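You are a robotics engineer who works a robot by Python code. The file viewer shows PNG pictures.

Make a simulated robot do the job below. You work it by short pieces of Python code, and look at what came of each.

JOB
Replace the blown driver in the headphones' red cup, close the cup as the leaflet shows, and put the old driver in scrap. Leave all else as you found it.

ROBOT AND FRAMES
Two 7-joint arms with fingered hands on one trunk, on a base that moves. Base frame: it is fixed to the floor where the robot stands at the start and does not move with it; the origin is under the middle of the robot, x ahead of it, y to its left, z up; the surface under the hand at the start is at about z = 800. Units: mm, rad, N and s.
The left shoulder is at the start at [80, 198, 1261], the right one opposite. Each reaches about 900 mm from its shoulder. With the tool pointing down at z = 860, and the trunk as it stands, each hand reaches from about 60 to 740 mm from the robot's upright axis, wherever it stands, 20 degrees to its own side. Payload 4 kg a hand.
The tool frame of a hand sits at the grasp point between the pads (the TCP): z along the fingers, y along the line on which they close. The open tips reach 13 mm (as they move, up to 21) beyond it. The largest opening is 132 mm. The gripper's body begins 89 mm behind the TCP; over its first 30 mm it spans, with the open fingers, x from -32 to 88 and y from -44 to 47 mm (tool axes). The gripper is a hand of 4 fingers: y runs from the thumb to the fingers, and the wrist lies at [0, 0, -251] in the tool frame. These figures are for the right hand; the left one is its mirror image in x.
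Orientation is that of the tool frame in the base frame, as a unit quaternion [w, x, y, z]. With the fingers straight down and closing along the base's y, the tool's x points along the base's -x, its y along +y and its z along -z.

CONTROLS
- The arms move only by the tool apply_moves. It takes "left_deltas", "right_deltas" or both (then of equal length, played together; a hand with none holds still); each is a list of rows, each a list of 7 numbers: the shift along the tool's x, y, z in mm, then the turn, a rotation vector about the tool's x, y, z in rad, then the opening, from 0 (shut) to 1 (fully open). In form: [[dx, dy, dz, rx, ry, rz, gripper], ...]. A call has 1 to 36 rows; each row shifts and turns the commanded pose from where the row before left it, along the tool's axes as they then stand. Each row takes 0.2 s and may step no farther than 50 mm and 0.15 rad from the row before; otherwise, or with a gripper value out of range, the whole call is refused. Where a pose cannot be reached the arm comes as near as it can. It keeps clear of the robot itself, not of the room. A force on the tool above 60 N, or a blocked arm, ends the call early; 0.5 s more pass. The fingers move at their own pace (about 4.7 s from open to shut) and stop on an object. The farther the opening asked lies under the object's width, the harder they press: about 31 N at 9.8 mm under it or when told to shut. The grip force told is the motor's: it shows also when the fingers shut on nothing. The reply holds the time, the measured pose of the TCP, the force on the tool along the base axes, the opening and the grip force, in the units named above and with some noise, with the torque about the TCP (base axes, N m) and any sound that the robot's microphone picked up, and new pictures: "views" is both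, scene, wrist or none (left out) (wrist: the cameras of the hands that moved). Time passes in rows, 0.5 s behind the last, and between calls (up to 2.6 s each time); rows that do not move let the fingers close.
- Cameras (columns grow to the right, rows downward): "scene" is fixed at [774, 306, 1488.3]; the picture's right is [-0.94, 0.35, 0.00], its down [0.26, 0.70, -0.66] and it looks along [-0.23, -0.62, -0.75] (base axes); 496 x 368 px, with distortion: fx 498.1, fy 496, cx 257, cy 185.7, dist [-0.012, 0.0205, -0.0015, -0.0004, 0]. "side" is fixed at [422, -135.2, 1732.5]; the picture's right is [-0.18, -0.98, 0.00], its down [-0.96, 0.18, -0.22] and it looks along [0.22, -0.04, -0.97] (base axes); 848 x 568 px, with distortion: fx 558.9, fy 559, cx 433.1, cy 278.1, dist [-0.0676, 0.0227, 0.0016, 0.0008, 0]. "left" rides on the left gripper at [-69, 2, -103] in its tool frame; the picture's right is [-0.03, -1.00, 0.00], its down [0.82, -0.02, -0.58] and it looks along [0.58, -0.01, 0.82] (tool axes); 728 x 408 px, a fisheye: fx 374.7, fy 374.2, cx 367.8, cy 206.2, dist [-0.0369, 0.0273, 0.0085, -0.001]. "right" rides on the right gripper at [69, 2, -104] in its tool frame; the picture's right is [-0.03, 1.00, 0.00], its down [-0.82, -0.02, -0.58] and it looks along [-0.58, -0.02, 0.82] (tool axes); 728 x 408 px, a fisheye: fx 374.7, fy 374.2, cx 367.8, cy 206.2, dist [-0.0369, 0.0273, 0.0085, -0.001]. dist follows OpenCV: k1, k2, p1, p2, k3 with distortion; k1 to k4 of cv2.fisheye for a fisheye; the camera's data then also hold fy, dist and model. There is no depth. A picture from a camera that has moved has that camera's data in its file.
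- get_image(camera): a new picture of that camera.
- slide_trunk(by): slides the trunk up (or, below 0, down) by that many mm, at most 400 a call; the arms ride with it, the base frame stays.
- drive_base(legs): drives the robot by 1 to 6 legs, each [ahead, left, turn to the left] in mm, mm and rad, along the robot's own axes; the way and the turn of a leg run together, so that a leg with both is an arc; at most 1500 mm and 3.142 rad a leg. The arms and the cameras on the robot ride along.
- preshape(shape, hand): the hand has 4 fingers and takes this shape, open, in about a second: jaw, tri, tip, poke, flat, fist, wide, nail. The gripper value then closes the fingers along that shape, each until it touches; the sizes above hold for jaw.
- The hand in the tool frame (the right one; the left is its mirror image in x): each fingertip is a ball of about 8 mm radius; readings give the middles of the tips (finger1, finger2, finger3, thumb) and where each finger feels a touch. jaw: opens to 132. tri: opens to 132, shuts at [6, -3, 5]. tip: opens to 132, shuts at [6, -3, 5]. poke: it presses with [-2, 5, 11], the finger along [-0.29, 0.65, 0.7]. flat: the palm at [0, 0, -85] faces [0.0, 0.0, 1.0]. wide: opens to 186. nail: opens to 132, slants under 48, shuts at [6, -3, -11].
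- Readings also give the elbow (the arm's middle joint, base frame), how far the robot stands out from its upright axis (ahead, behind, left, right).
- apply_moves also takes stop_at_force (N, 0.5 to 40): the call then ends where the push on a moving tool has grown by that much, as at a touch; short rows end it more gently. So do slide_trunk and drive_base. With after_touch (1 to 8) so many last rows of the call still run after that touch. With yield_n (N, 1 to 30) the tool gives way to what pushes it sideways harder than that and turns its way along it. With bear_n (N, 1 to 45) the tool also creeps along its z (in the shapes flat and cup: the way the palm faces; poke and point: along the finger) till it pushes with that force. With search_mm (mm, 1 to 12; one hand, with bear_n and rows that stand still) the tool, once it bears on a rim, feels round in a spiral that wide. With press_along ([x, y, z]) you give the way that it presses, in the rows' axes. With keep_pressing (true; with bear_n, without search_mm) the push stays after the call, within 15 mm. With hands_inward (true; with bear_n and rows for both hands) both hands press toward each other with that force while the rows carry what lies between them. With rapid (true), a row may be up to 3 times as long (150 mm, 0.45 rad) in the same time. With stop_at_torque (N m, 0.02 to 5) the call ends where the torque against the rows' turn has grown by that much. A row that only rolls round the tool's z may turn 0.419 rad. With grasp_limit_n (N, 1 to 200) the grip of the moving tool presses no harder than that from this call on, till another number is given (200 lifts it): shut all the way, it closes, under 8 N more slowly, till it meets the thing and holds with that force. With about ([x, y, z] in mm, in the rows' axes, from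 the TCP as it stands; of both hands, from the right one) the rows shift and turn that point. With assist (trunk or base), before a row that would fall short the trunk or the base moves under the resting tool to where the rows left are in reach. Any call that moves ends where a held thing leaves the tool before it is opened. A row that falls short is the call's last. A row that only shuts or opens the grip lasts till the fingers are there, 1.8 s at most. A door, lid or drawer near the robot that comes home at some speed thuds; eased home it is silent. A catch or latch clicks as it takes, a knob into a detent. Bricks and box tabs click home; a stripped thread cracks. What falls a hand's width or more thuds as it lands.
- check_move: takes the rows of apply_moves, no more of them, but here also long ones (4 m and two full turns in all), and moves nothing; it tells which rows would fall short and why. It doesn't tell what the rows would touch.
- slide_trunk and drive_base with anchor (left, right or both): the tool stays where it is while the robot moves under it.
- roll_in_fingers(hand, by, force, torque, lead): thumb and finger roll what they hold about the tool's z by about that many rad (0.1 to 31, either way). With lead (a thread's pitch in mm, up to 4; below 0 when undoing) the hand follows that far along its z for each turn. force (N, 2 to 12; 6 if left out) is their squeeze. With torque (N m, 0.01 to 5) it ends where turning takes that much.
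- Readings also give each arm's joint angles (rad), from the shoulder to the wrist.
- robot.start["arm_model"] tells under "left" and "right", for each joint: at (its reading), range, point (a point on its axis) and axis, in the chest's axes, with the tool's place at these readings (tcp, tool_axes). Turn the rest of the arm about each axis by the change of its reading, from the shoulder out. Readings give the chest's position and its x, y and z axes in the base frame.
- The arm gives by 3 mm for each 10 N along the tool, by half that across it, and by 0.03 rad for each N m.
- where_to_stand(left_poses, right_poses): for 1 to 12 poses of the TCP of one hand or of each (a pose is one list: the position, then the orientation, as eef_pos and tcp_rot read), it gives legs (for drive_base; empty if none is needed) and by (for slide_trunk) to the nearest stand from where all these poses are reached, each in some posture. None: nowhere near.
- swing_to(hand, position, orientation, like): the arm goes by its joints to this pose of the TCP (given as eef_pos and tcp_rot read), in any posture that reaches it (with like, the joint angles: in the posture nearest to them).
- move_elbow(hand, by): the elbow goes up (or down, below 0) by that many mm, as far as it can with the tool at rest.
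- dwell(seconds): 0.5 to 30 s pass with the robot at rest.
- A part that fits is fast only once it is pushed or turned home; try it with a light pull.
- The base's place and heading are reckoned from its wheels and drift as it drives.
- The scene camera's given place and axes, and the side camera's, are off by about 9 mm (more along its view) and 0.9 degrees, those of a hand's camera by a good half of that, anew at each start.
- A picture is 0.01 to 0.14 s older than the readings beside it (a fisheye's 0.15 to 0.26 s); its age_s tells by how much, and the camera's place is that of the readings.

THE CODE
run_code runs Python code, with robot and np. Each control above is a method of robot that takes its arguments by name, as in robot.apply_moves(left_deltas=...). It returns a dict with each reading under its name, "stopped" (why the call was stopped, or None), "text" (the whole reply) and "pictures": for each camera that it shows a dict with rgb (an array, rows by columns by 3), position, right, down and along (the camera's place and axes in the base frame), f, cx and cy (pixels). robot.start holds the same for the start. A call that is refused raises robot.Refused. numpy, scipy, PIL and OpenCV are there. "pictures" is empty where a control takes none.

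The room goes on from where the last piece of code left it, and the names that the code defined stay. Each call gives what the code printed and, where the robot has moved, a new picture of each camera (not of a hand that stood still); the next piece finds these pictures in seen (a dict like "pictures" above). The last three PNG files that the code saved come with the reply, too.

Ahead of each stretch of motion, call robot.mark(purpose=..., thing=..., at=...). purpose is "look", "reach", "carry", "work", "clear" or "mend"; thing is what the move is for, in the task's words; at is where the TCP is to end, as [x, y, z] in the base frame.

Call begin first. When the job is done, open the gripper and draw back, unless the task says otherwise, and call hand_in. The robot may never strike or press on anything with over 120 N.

Request:
begin()

```text
The code runs in /workdir/runs/start0.
clock: 0.0
left_eef_pos: [529.5, 14.3, 929.2]
left_tcp_rot: [-0.001, -0.001, 1.0, 0.0]
left_contact_force: [0.1, 0.2, -0.2]
left_torque: [0.03, -0.02, 0.01]
left_width: 131.8
left_finger_force: 0.1
left_shape: jaw
left_fingertips: [[-17.3, 74.2, 4.5], [17.8, 74.2, 4.9], [18.4, -73.8, 4.3], [-17.9, -74.5, 5.2]]
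left_joint angles: [-0.384, 0.159, 1.054, 0.845, 1.855, 2.85, -2.471]
left_elbow: [262.6, 123.1, 1069.1]
right_eef_pos: [389.0, -357.5, 929.4]
right_tcp_rot: [0.0, 0.001, 1.0, 0.002]
right_contact_force: [-0.1, 0.0, 0.1]
right_torque: [-0.03, -0.01, -0.01]
right_width: 132.0
right_finger_force: 0.0
right_shape: jaw
right_fingertips: [[18.1, 73.6, 4.7], [-17.8, 74.5, 5.1], [-18.2, -74.4, 5.0], [18.6, -73.5, 5.6]]
right_joint angles: [0.476, -0.642, 1.662, 1.042, 1.848, 2.861, -0.201]
right_elbow: [134.2, -224.0, 1071.7]
trunk travel left (down, up): [-671.0, 169.0]
robot x, y, heading: [2.6, 0.2, -0.002]
stands out: [625.0, 275.0, 285.0, 441.0]
chest position: [3.5, -1.8, 1261.9]
chest axes: [[1.0, 0.0, -0.002], [0.0, 1.0, 0.0008], [0.002, -0.0008, 1.0]]
at 0 s; pictures: scene, right, left, side
```

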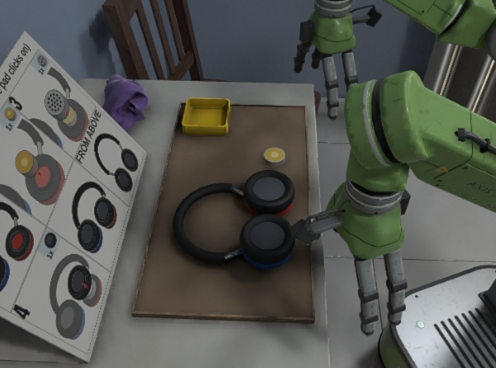

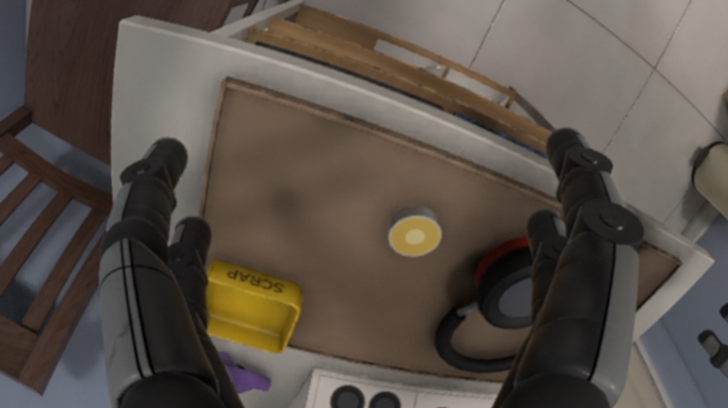

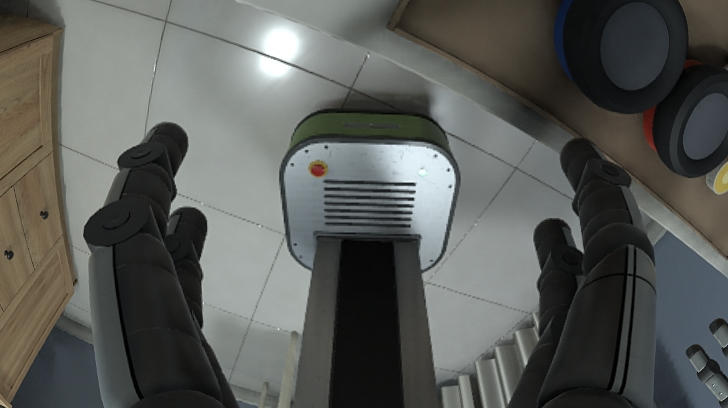

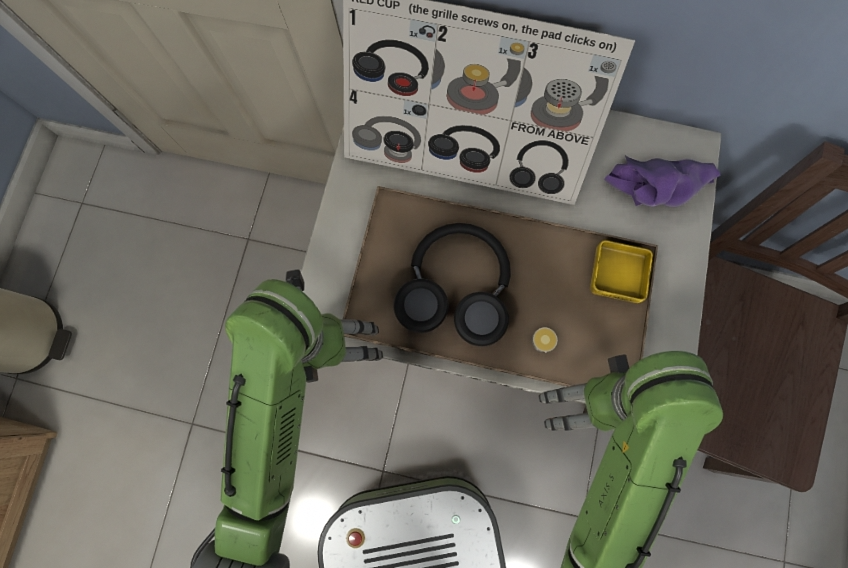

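```python
from PIL import Image
import cv2
print(robot.start.keys())
P=robot.start['pictures']
for k,v in P.items():
    print(k,{a:b for a,b in v.items() if a!='rgb'})
def crop(p,box,s,name):
    im=Image.fromarray(np.asarray(p['rgb'] if isinstance(p,dict) else p).astype(np.uint8)).crop(box)
    im=im.resize((int(im.width*s),int(im.height*s)),Image.BICUBIC); im.save(name)
crop(P['side'],(330,0,650,215),4.5,'a.png')
crop(P['side'],(370,200,670,390),4.5,'b.png')
crop(P['scene'],(0,20,330,368),3.5,'c.png')
print(robot.start['arm_model'])
print([a for a in dir(robot) if not a.startswith('_')])
```

```text
dict_keys(['stopped', 'text', 'clock', 'left_eef_pos', 'left_tcp_rot', 'left_contact_force', 'left_torque', 'left_width', 'left_finger_force', 'left_shape', 'left_fingertips', 'left_joint angles', 'left_elbow', 'right_eef_pos', 'right_tcp_rot', 'right_contact_force', 'right_torque', 'right_width', 'right_finger_force', 'right_shape', 'right_fingertips', 'right_joint angles', 'right_elbow', 'trunk travel left (down, up)', 'robot x, y, heading', 'stands out', 'chest position', 'chest axes', 'pictures', 'arm_model'])
scene {'position': array([ 774. ,  306. , 1488.3]), 'right': array([-0.9361,  0.3516,  0.    ]), 'down': array([ 0.2627,  0.6995, -0.6646]), 'along': array([-0.2337, -0.6222, -0.7472]), 'f': 498.1, 'cx': 257.0, 'cy': 185.7, 'fy': 496.0, 'dist': array([-0.012 ,  0.0205, -0.0015, -0.0004,  0.    ]), 'model': 'radial', 'age_s': 0.038}
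right {'position': array([ 322.3, -357. , 1032.6]), 'right': array([ 2.540e-02,  9.997e-01, -1.000e-04]), 'down': array([ 0.8161, -0.0207,  0.5775]), 'along': array([ 0.5773, -0.0147, -0.8164]), 'f': 374.7, 'cx': 367.8, 'cy': 206.2, 'fy': 374.2, 'dist': array([-0.0369,  0.0273,  0.0085, -0.001 ]), 'model': 'fisheye', 'age_s': 0.198}
left {'position': array([ 599.2,   17.7, 1033.6]), 'right': array([ 0.027 , -0.9997, -0.0018]), 'down': array([-0.8166, -0.0231,  0.5768]), 'along': array([-0.5766, -0.0142, -0.8169]), 'f': 374.7, 'cx': 367.8, 'cy': 206.2, 'fy': 374.2, 'dist': array([-0.0369,  0.0273,  0.0085, -0.001 ]), 'model': 'fisheye', 'age_s': 0.226}
side {'position': array([ 422. , -135.2, 1732.5]), 'right': array([-0.1814, -0.9834,  0.    ]), 'down': array([-0.9587,  0.1768, -0.2229]), 'along': array([ 0.2192, -0.0404, -0.9748]), 'f': 558.9, 'cx': 433.1, 'cy': 278.1, 'fy': 559.0, 'dist': array([-0.0676,  0.0227,  0.0016,  0.0008,  0.    ]), 'model': 'radial', 'age_s': 0.034}
{'left': {'at': [-0.38467, 0.15917, 1.0547, 0.84491, 1.85581, 2.85012, -2.47174], 'range': [[-1.8675, 1.8675], [-1.15192, 2.16421], [-0.45379, 1.65806], [0.03491, 2.56563], [-2.86234, 2.86234], [-2.86234, 2.86234], [-3.00197, 3.00197]], 'point': [[77.3, 198.7, 100.2], [77.5, 198.6, 0.1], [102.5, 188.5, -165.6], [260.1, 124.7, -190.2], [355.7, 86.0, -176.0], [525.4, 17.3, -78.3], [525.6, 17.3, -148.3]], 'axis': [[-0.002, 0.0008, 1.0], [-0.3752, -0.9269, 0.0], [-0.3752, -0.9269, 0.0], [-0.3752, -0.9269, 0.0], [-0.8178, 0.331, -0.4708], [-0.6803, 0.5381, 0.4976], [-0.0031, 0.0009, 1.0]], 'slides': [False, False, False, False, False, False, False], 'tcp': [526.1, 17.1, -329.7], 'tool_axes': [[-1.0, 0.0, -0.0031], [0.0, 1.0, -0.0008], [0.0031, -0.0009, -1.0]]}, 'right': {'at': [0.47682, -0.64193, 1.6619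, 1.04161, 1.84761, 2.86025, -0.20019], 'range': [[-1.8675, 1.8675], [-1.15192, 2.16421], [-0.45379, 1.65806], [0.03491, 2.56563], [-2.86234, 2.86234], [-2.86234, 2.86234], [-3.00197, 3.00197]], 'point': [[77.3, -196.4, 100.5], [77.5, -196.5, 0.5], [-11.6, -150.4, -134.3], [132.4, -224.8, -191.1], [224.0, -272.1, -176.6], [386.4, -356.0, -78.5], [386.6, -356.1, -148.5]], 'axis': [[0.002, -0.0008, -1.0], [-0.459, -0.8884, -0.0002], [-0.459, -0.8884, -0.0002], [-0.459, -0.8884, -0.0002], [0.7826, -0.4044, 0.4732], [0.8503, -0.1728, -0.4971], [0.0035, -0.0007, -1.0]], 'slides': [False, False, False, False, False, False, False], 'tcp': [387.3, -356.2, -329.8], 'tool_axes': [[-1.0, 0.0002, -0.0035], [0.0002, 1.0, -0.0007], [0.0035, -0.0007, -1.0]]}}
['Refused', 'start']
at 0 s; pictures: a.png, b.png, c.png
```

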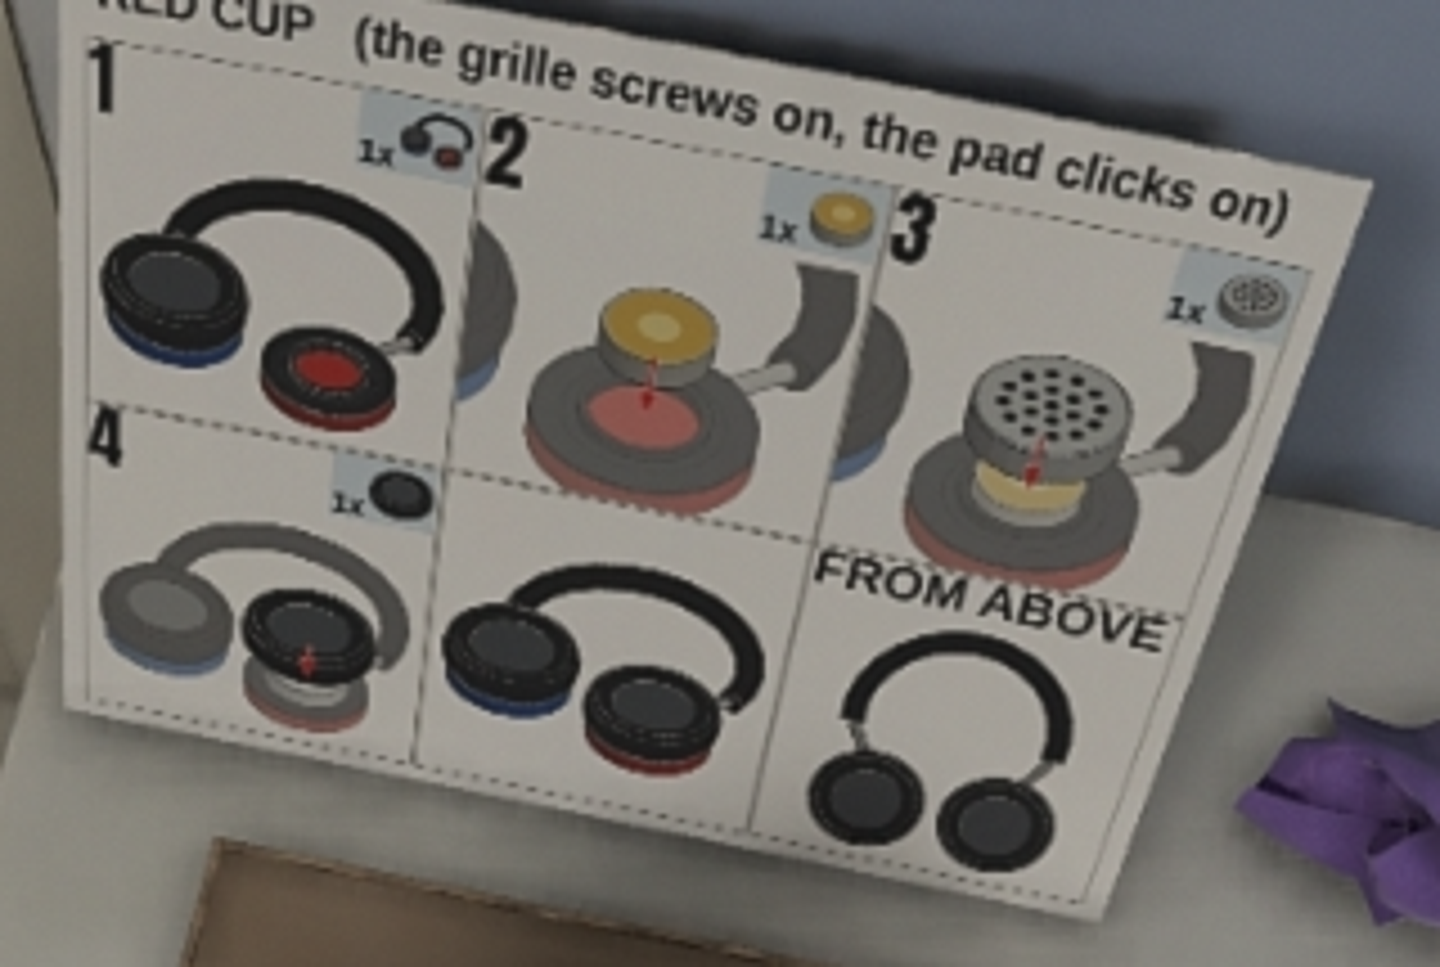

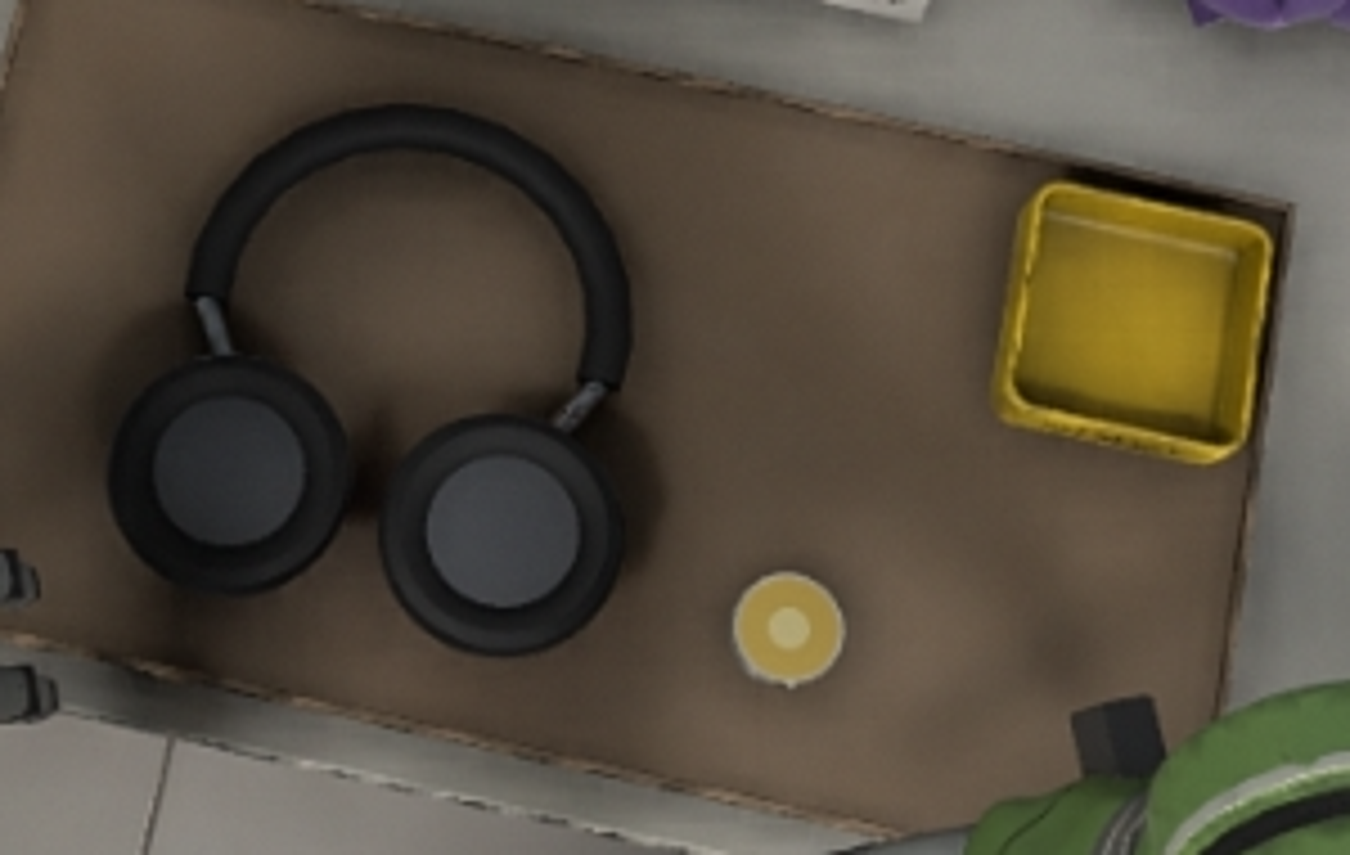

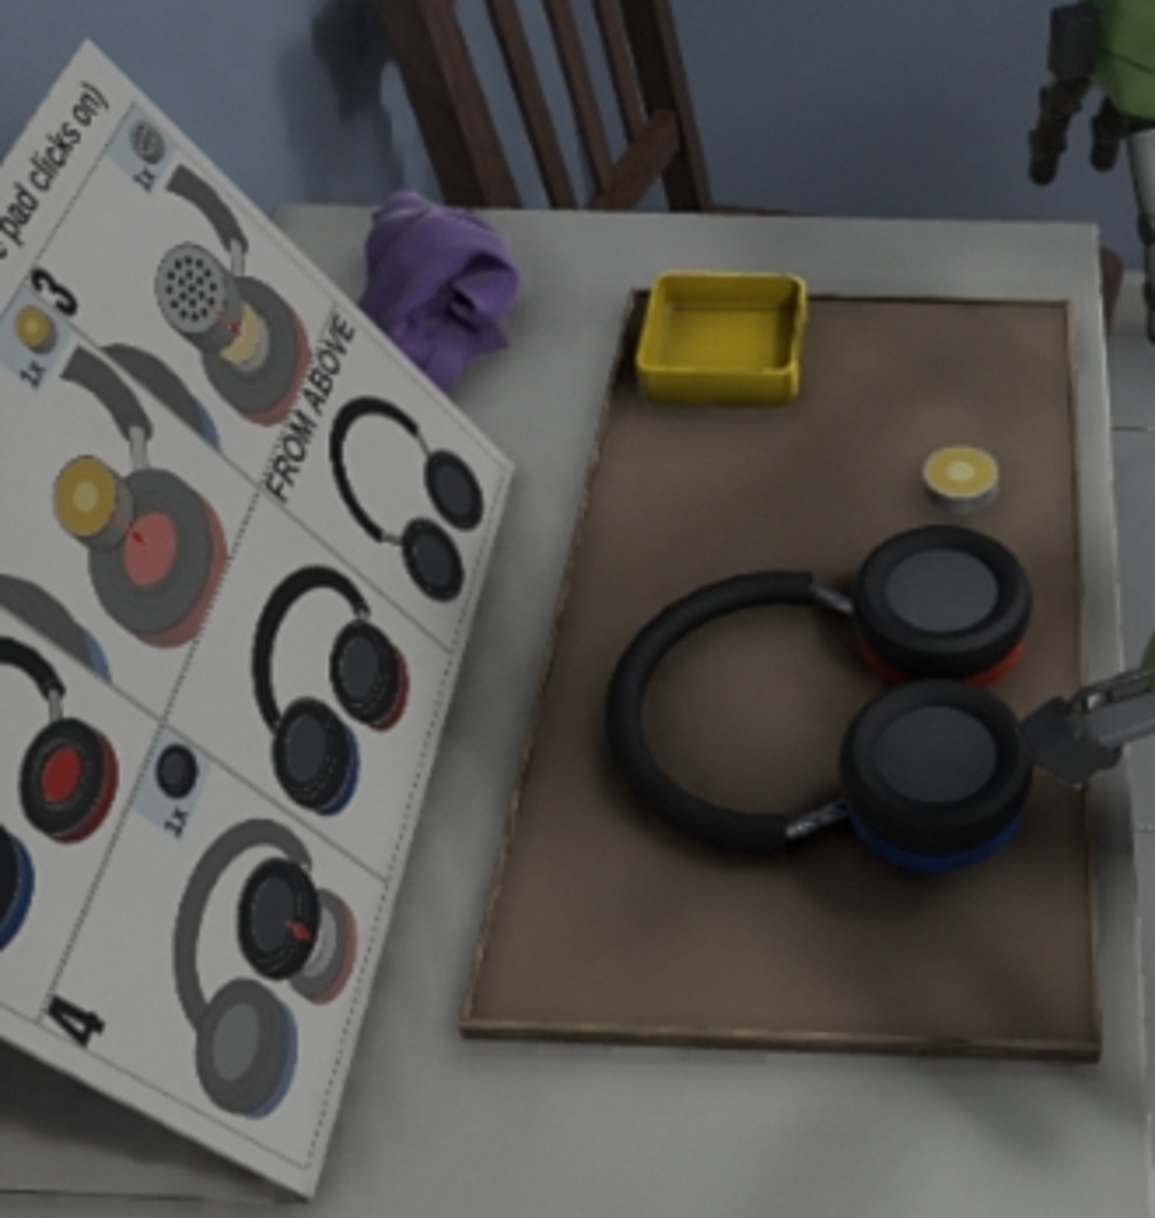

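```python
def avg(cam,n=6):
    ps=[robot.get_image(camera=cam) for i in range(n)]
    ps=[p['pictures'][cam] for p in ps]
    q=dict(ps[-1]); q['rgb']=np.mean([np.asarray(p['rgb'],float) for p in ps],0)
    for k in ['position','right','down','along']: q[k]=np.mean([p[k] for p in ps],0)
    return q
def Rm(p): return np.array([p['right'],p['down'],p['along']],float)
def K(p): return np.array([[p['f'],0,p['cx']],[0,p['fy'],p['cy']],[0,0,1.]])
def ray(p,uv):
    uv=np.array(uv,float).reshape(-1,1,2)
    if p['model']=='fisheye': n=cv2.fisheye.undistortPoints(uv,K(p),np.array(p['dist'],float))
    else: n=cv2.undistortPoints(uv,K(p),np.array(p['dist'],float))
    d=np.c_[n.reshape(-1,2),np.ones(len(uv))]@Rm(p)
    return d/np.linalg.norm(d,axis=1,keepdims=True)
def onz(p,uv,z):
    d=ray(p,uv); o=np.array(p['position'])
    return (o+d*((z-o[2])/d[:,2:3])).squeeze()
def proj(p,X):
    X=np.array(X,float).reshape(-1,3); c=(X-p['position'])@Rm(p).T
    if p['model']=='fisheye': u,_=cv2.fisheye.projectPoints(c.reshape(-1,1,3),np.zeros(3),np.zeros(3),K(p),np.array(p['dist'],float))
    else: u,_=cv2.projectPoints(c.reshape(-1,1,3),np.zeros(3),np.zeros(3),K(p),np.array(p['dist'],float))
    return u.reshape(-1,2)
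def tri(obs):
    A=np.zeros((3,3));b=np.zeros(3)
    for p,uv in obs:
        d=ray(p,uv)[0];M=np.eye(3)-np.outer(d,d);A+=M;b+=M@p['position']
    X=np.linalg.solve(A,b)
    return X,[round(float(np.linalg.norm(np.cross(X-p['position'],ray(p,uv)[0]))),1) for p,uv in obs]
def crop(p,box,s,name,gam=1.0,grid=0):
    a=np.asarray(p['rgb'] if isinstance(p,dict) else p,float)
    a=255*(np.clip(a,0,255)/255)**gam
    a=a[box[1]:box[3],box[0]:box[2]]
    a=np.clip(cv2.resize(a,None,fx=s,fy=s,interpolation=cv2.INTER_CUBIC),0,255).astype(np.uint8).copy()
    if grid:
        for u in range(-(-box[0]//grid)*grid,box[2],grid):
            x=int((u-box[0]+.5)*s); cv2.line(a,(x,0),(x,10),(0,255,255),1); cv2.putText(a,str(u),(x+2,22),0,.4,(0,255,255),1)
            for v in range(-(-box[1]//grid)*grid,box[3],grid):
                y=int((v-box[1]+.5)*s); cv2.circle(a,(x,y),1,(0,255,255),-1)
        for v in range(-(-box[1]//grid)*grid,box[3],grid):
            y=int((v-box[1]+.5)*s); cv2.line(a,(0,y),(10,y),(0,255,255),1); cv2.putText(a,str(v),(12,y+4),0,.4,(0,255,255),1)
    if name: Image.fromarray(a).save(name)
    return a
np.set_printoptions(precision=3,suppress=True,linewidth=160)
A0={c:avg(c) for c in ['scene','side','left','right']}
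r=robot.get_image(camera='side'); print(r['text'])
crop(A0['right'],(370,190,570,390),6,'a.png',0.7,20)
crop(A0['left'],(528,0,728,210),6,'b.png',0.6,20)
crop(A0['scene'],(165,135,315,285),8,'c.png',0.6,10)
```

```text
taken
at 0 s; pictures: a.png, b.png, c.png
```

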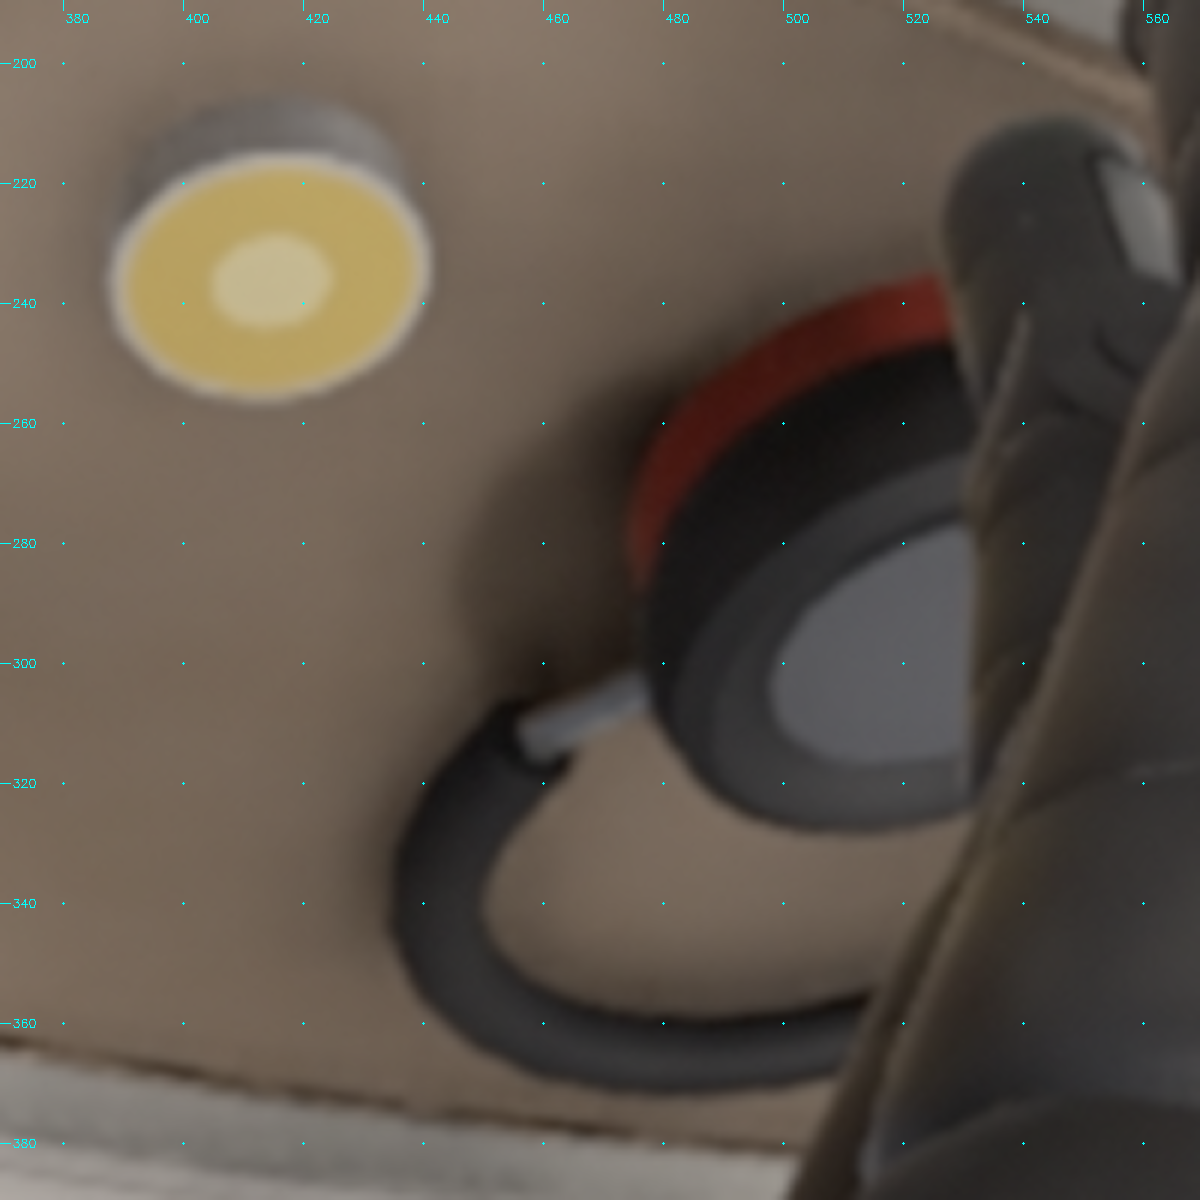

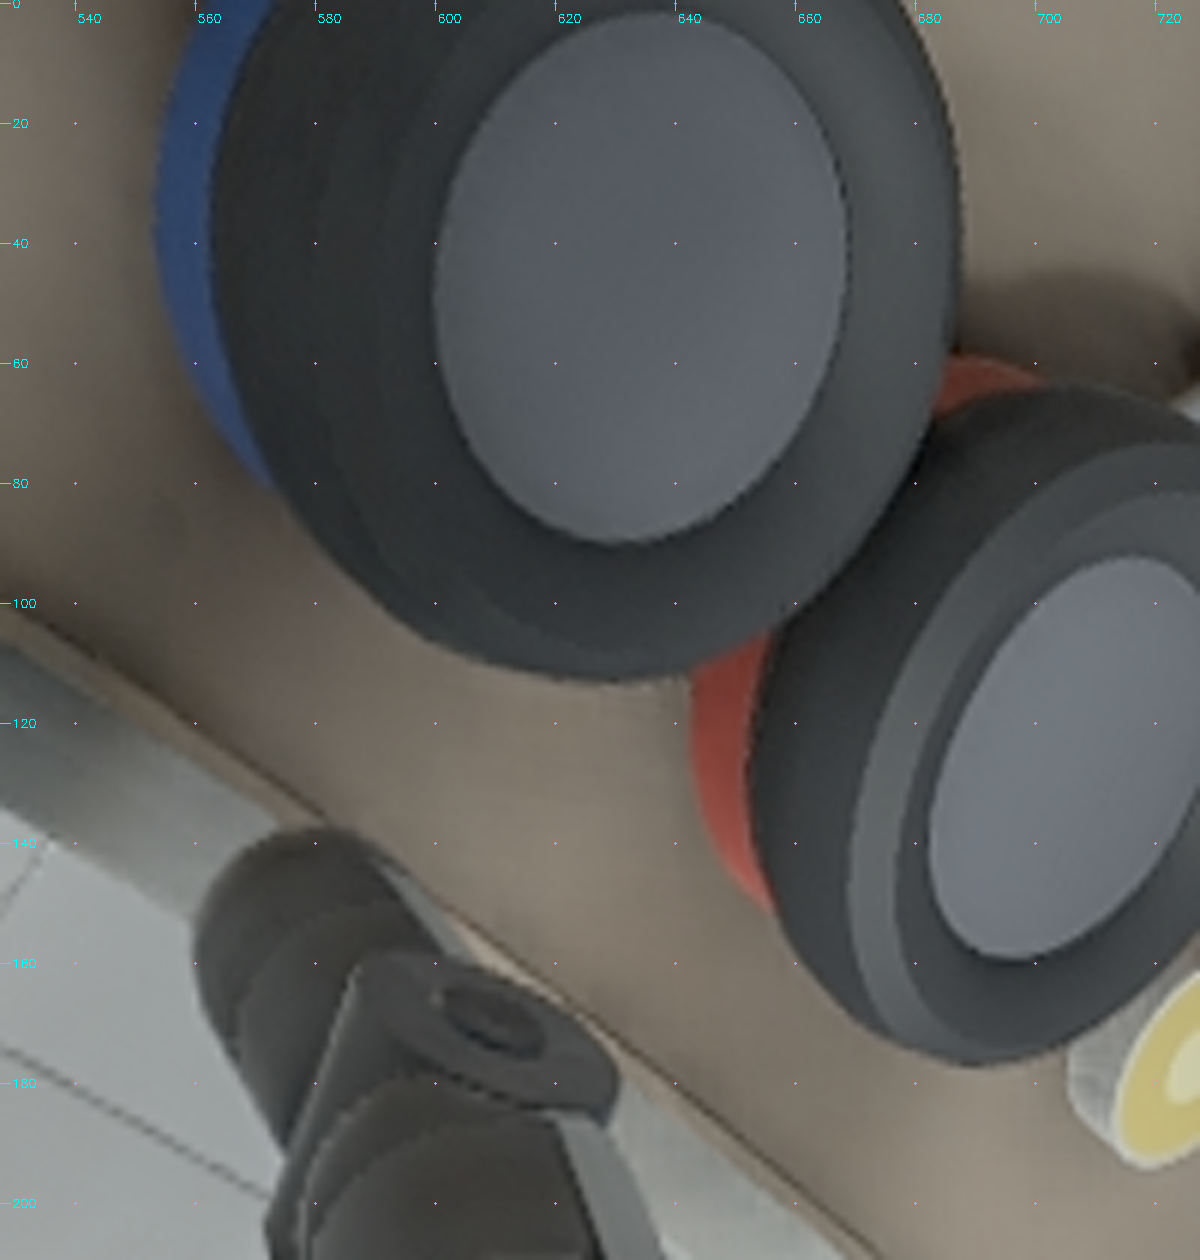

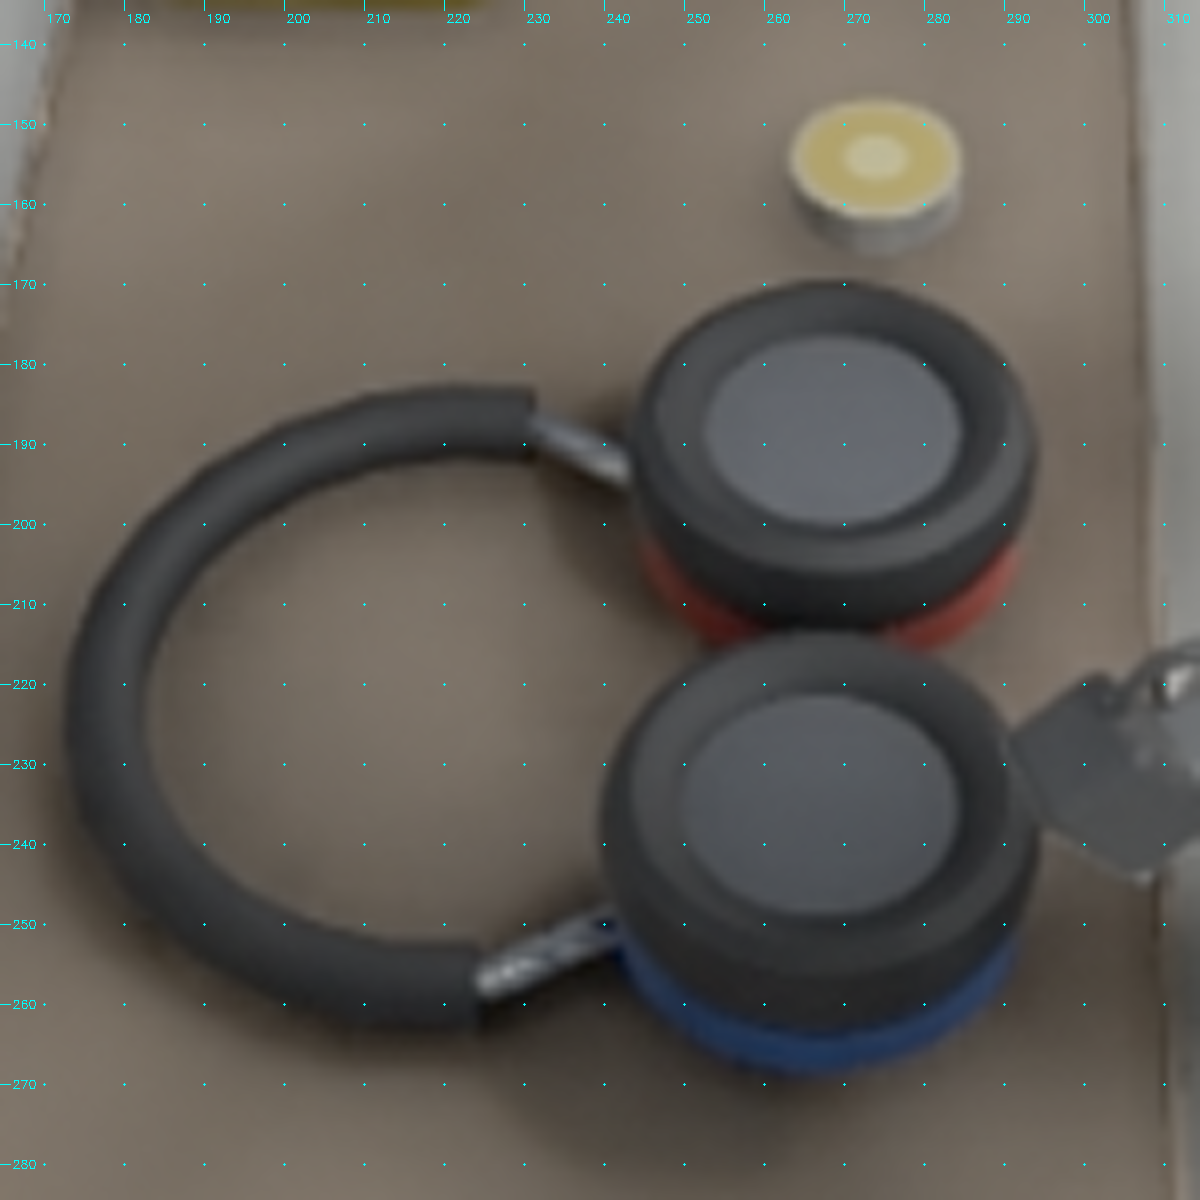

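```python
S,C,L,R=A0['side'],A0['scene'],A0['left'],A0['right']
print('driver',tri([(S,(545,339.2)),(C,(273.8,154.2)),(R,(414.8,236.3))]))
print('red',tri([(S,(481.4,317.6)),(C,(268.6,188.2)),(L,(707,127))]))
print('blue',tri([(S,(420.4,304.2)),(C,(267,235)),(L,(635,47))]))
crop(S,(385,215,565,360),7,'a.png',0.6,10)
crop(S,(560,225,730,400),6,'b.png',0.8,10)
crop(R,(100,0,400,408),3,'c.png',0.8,20)
```

```text
driver (array([ 499.741, -329.084,  813.313]), [9.3, 6.5, 6.0])
red (array([ 546.309, -235.892,  834.497]), [2.1, 9.0, 7.5])
blue (array([ 586.465, -144.112,  829.071]), [0.7, 7.2, 7.0])
at 0 s; pictures: a.png, b.png, c.png
```

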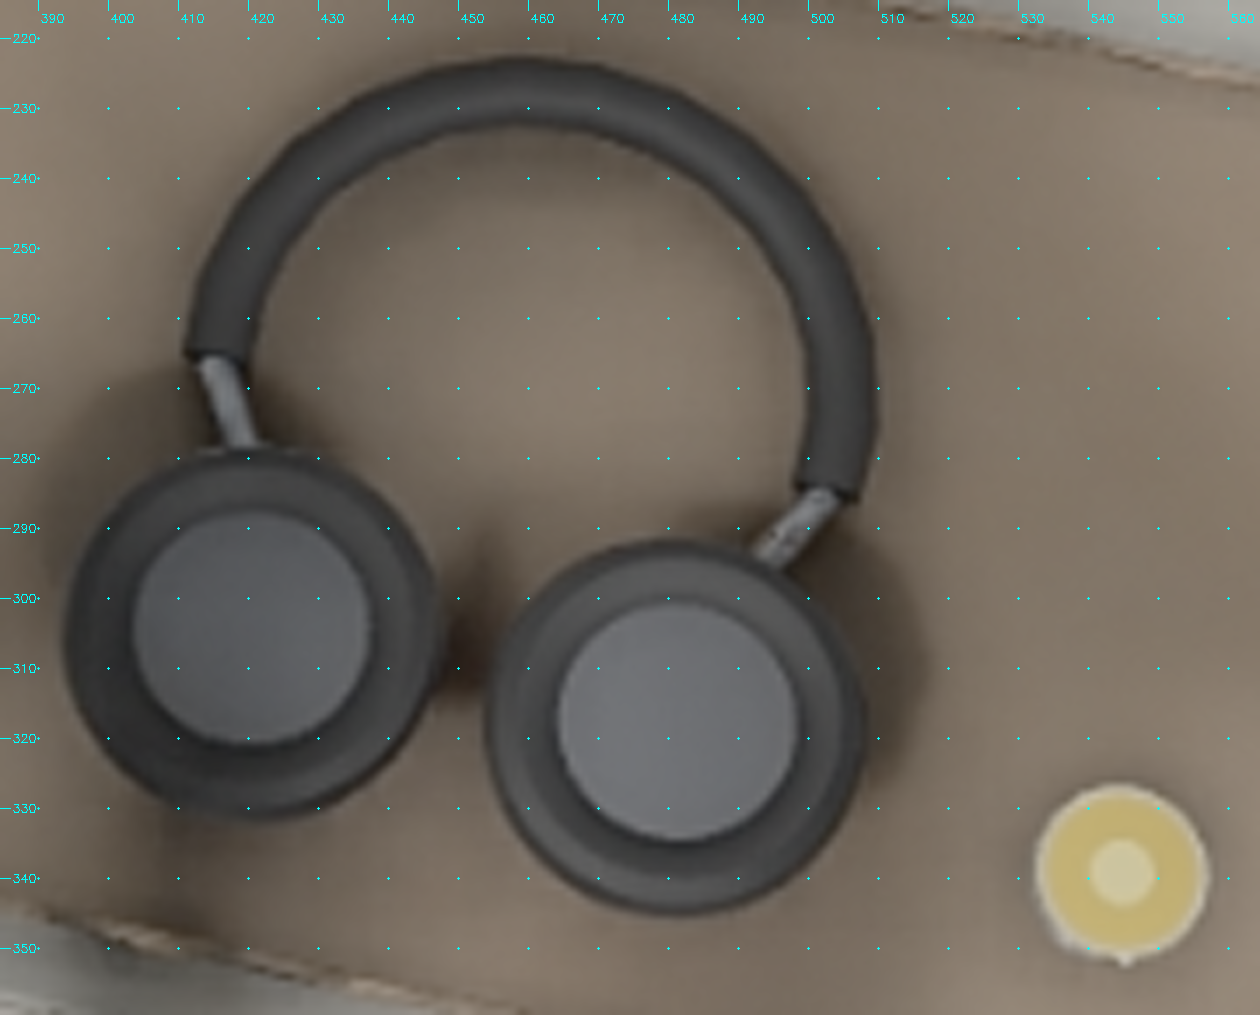

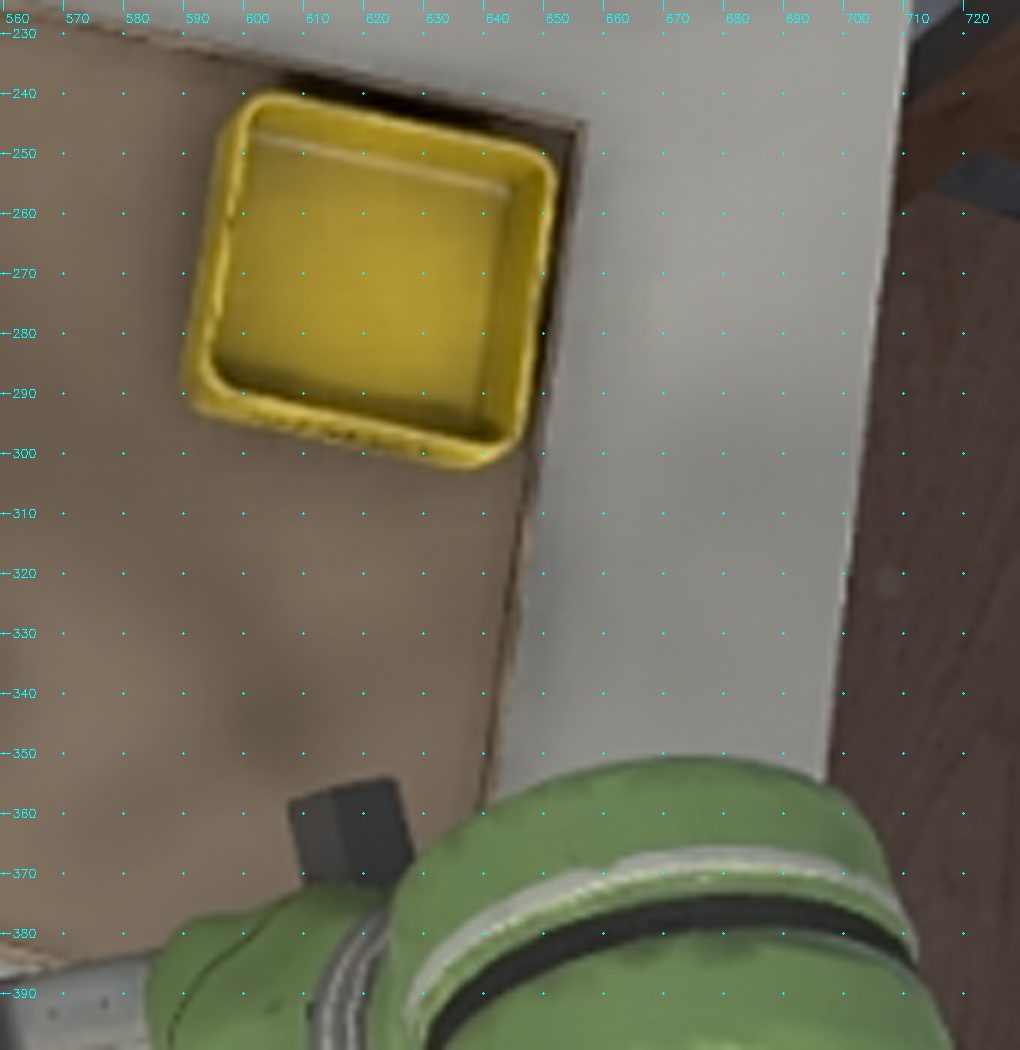

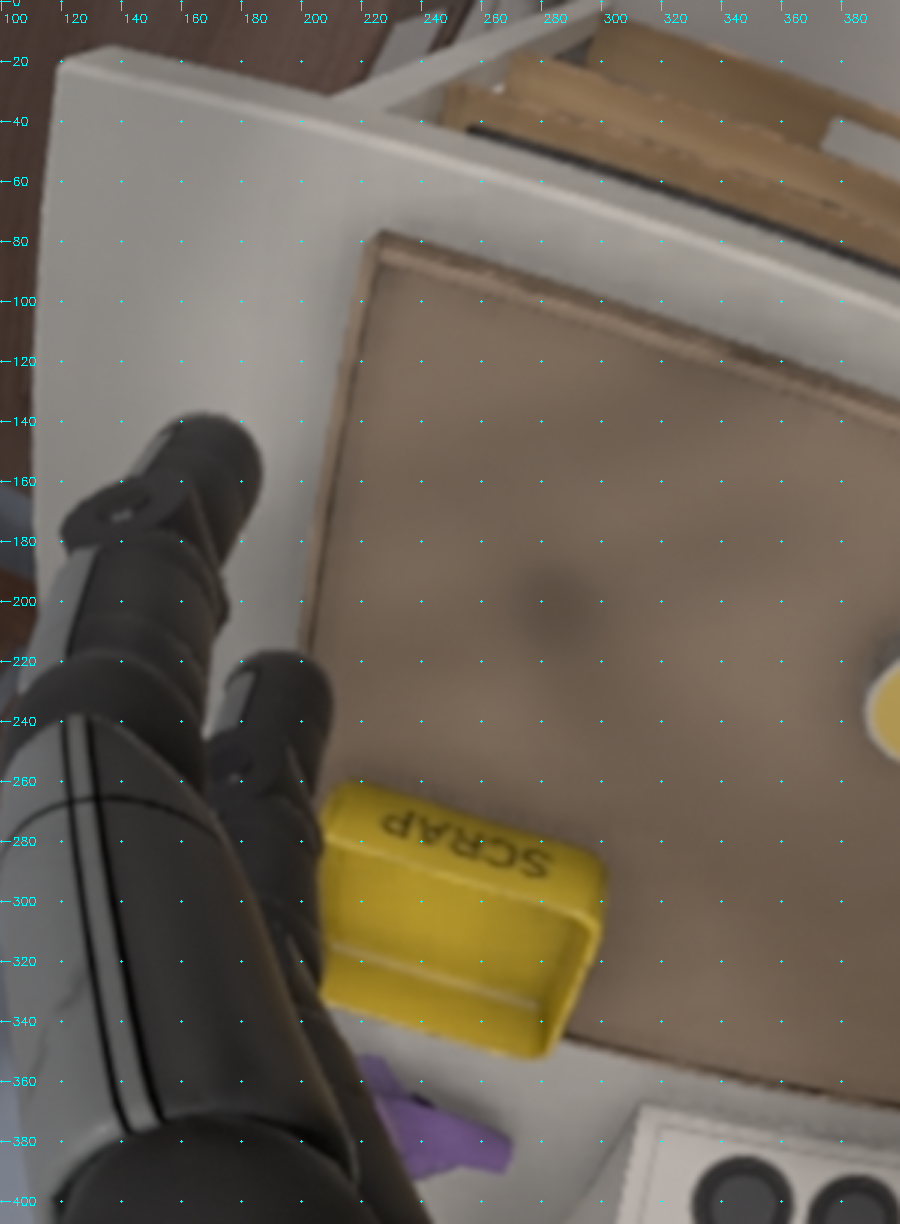

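```python
from scipy.spatial.transform import Rotation as Rot
from scipy.optimize import least_squares
def q2R(q): return Rot.from_quat([q[1],q[2],q[3],q[0]]).as_matrix()
def R2q(R):
    q=Rot.from_matrix(R).as_quat(); return [q[3],q[0],q[1],q[2]]
st=robot.start
def pose(r,h): return np.array(r[h+'_eef_pos'],float),q2R(r[h+'_tcp_rot'])
tipsT=np.array([[18,74,5],[-18,74,5],[-18,-74,5],[18,-74,5.]])
def ballcirc(p,c,r,n=40):
    d=c-p['position'];D=np.linalg.norm(d);d/=D
    a=np.cross(d,[1,0.1,0.2]);a/=np.linalg.norm(a);b=np.cross(d,a)
    t=np.linspace(0,2*np.pi,n,endpoint=False)[:,None]
    rr=r*np.sqrt(1-r*r/D/D)
    return c-d*r*r/D+rr*(np.cos(t)*a+np.sin(t)*b)
def circ(c,r,n=72):
    t=np.linspace(0,2*np.pi,n,endpoint=False)
    return np.c_[c[0]+r*np.cos(t),c[1]+r*np.sin(t),np.full(n,c[2])]
def over(p,box,s,name,sets,gam=0.7,grid=10):
    a=crop(p,box,s,None,gam,grid)
    cols=[(255,0,0),(0,255,0),(255,255,0),(255,0,255),(0,160,255),(255,255,255)]
    for i,X in enumerate(sets):
        for u,v in proj(p,X):
            cv2.circle(a,(int((u-box[0]+.5)*s),int((v-box[1]+.5)*s)),1,cols[i%6],-1)
    if name: Image.fromarray(a).save(name)
    return a
tips={h:pose(st,h)[0]+tipsT@pose(st,h)[1].T for h in ['left','right']}
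al=np.r_[tips['left'],tips['right']]
a=over(S,(330,305,400,375),8,None,[ballcirc(S,c,8) for c in al]);b=over(S,(525,375,595,445),8,None,[ballcirc(S,c,8) for c in al])
c=over(C,(345,275,415,345),8,None,[ballcirc(C,c,8) for c in al]);d=over(C,(285,55,355,125),8,None,[ballcirc(C,c,8) for c in al])
Image.fromarray(np.vstack([np.hstack([a,b]),np.hstack([c,d])])).save('a.png')
a=over(R,(110,110,230,270),5,None,[ballcirc(R,c,8) for c in tips['right']]);b=over(R,(510,110,630,270),5,None,[ballcirc(R,c,8) for c in tips['right']])
Image.fromarray(np.hstack([a,b])).save('b.png')
a=over(L,(110,110,230,270),5,None,[ballcirc(L,c,8) for c in tips['left']]);b=over(L,(510,110,630,270),5,None,[ballcirc(L,c,8) for c in tips['left']])
Image.fromarray(np.hstack([a,b])).save('c.png')
```

```text
at 0 s; pictures: a.png, b.png, c.png
```

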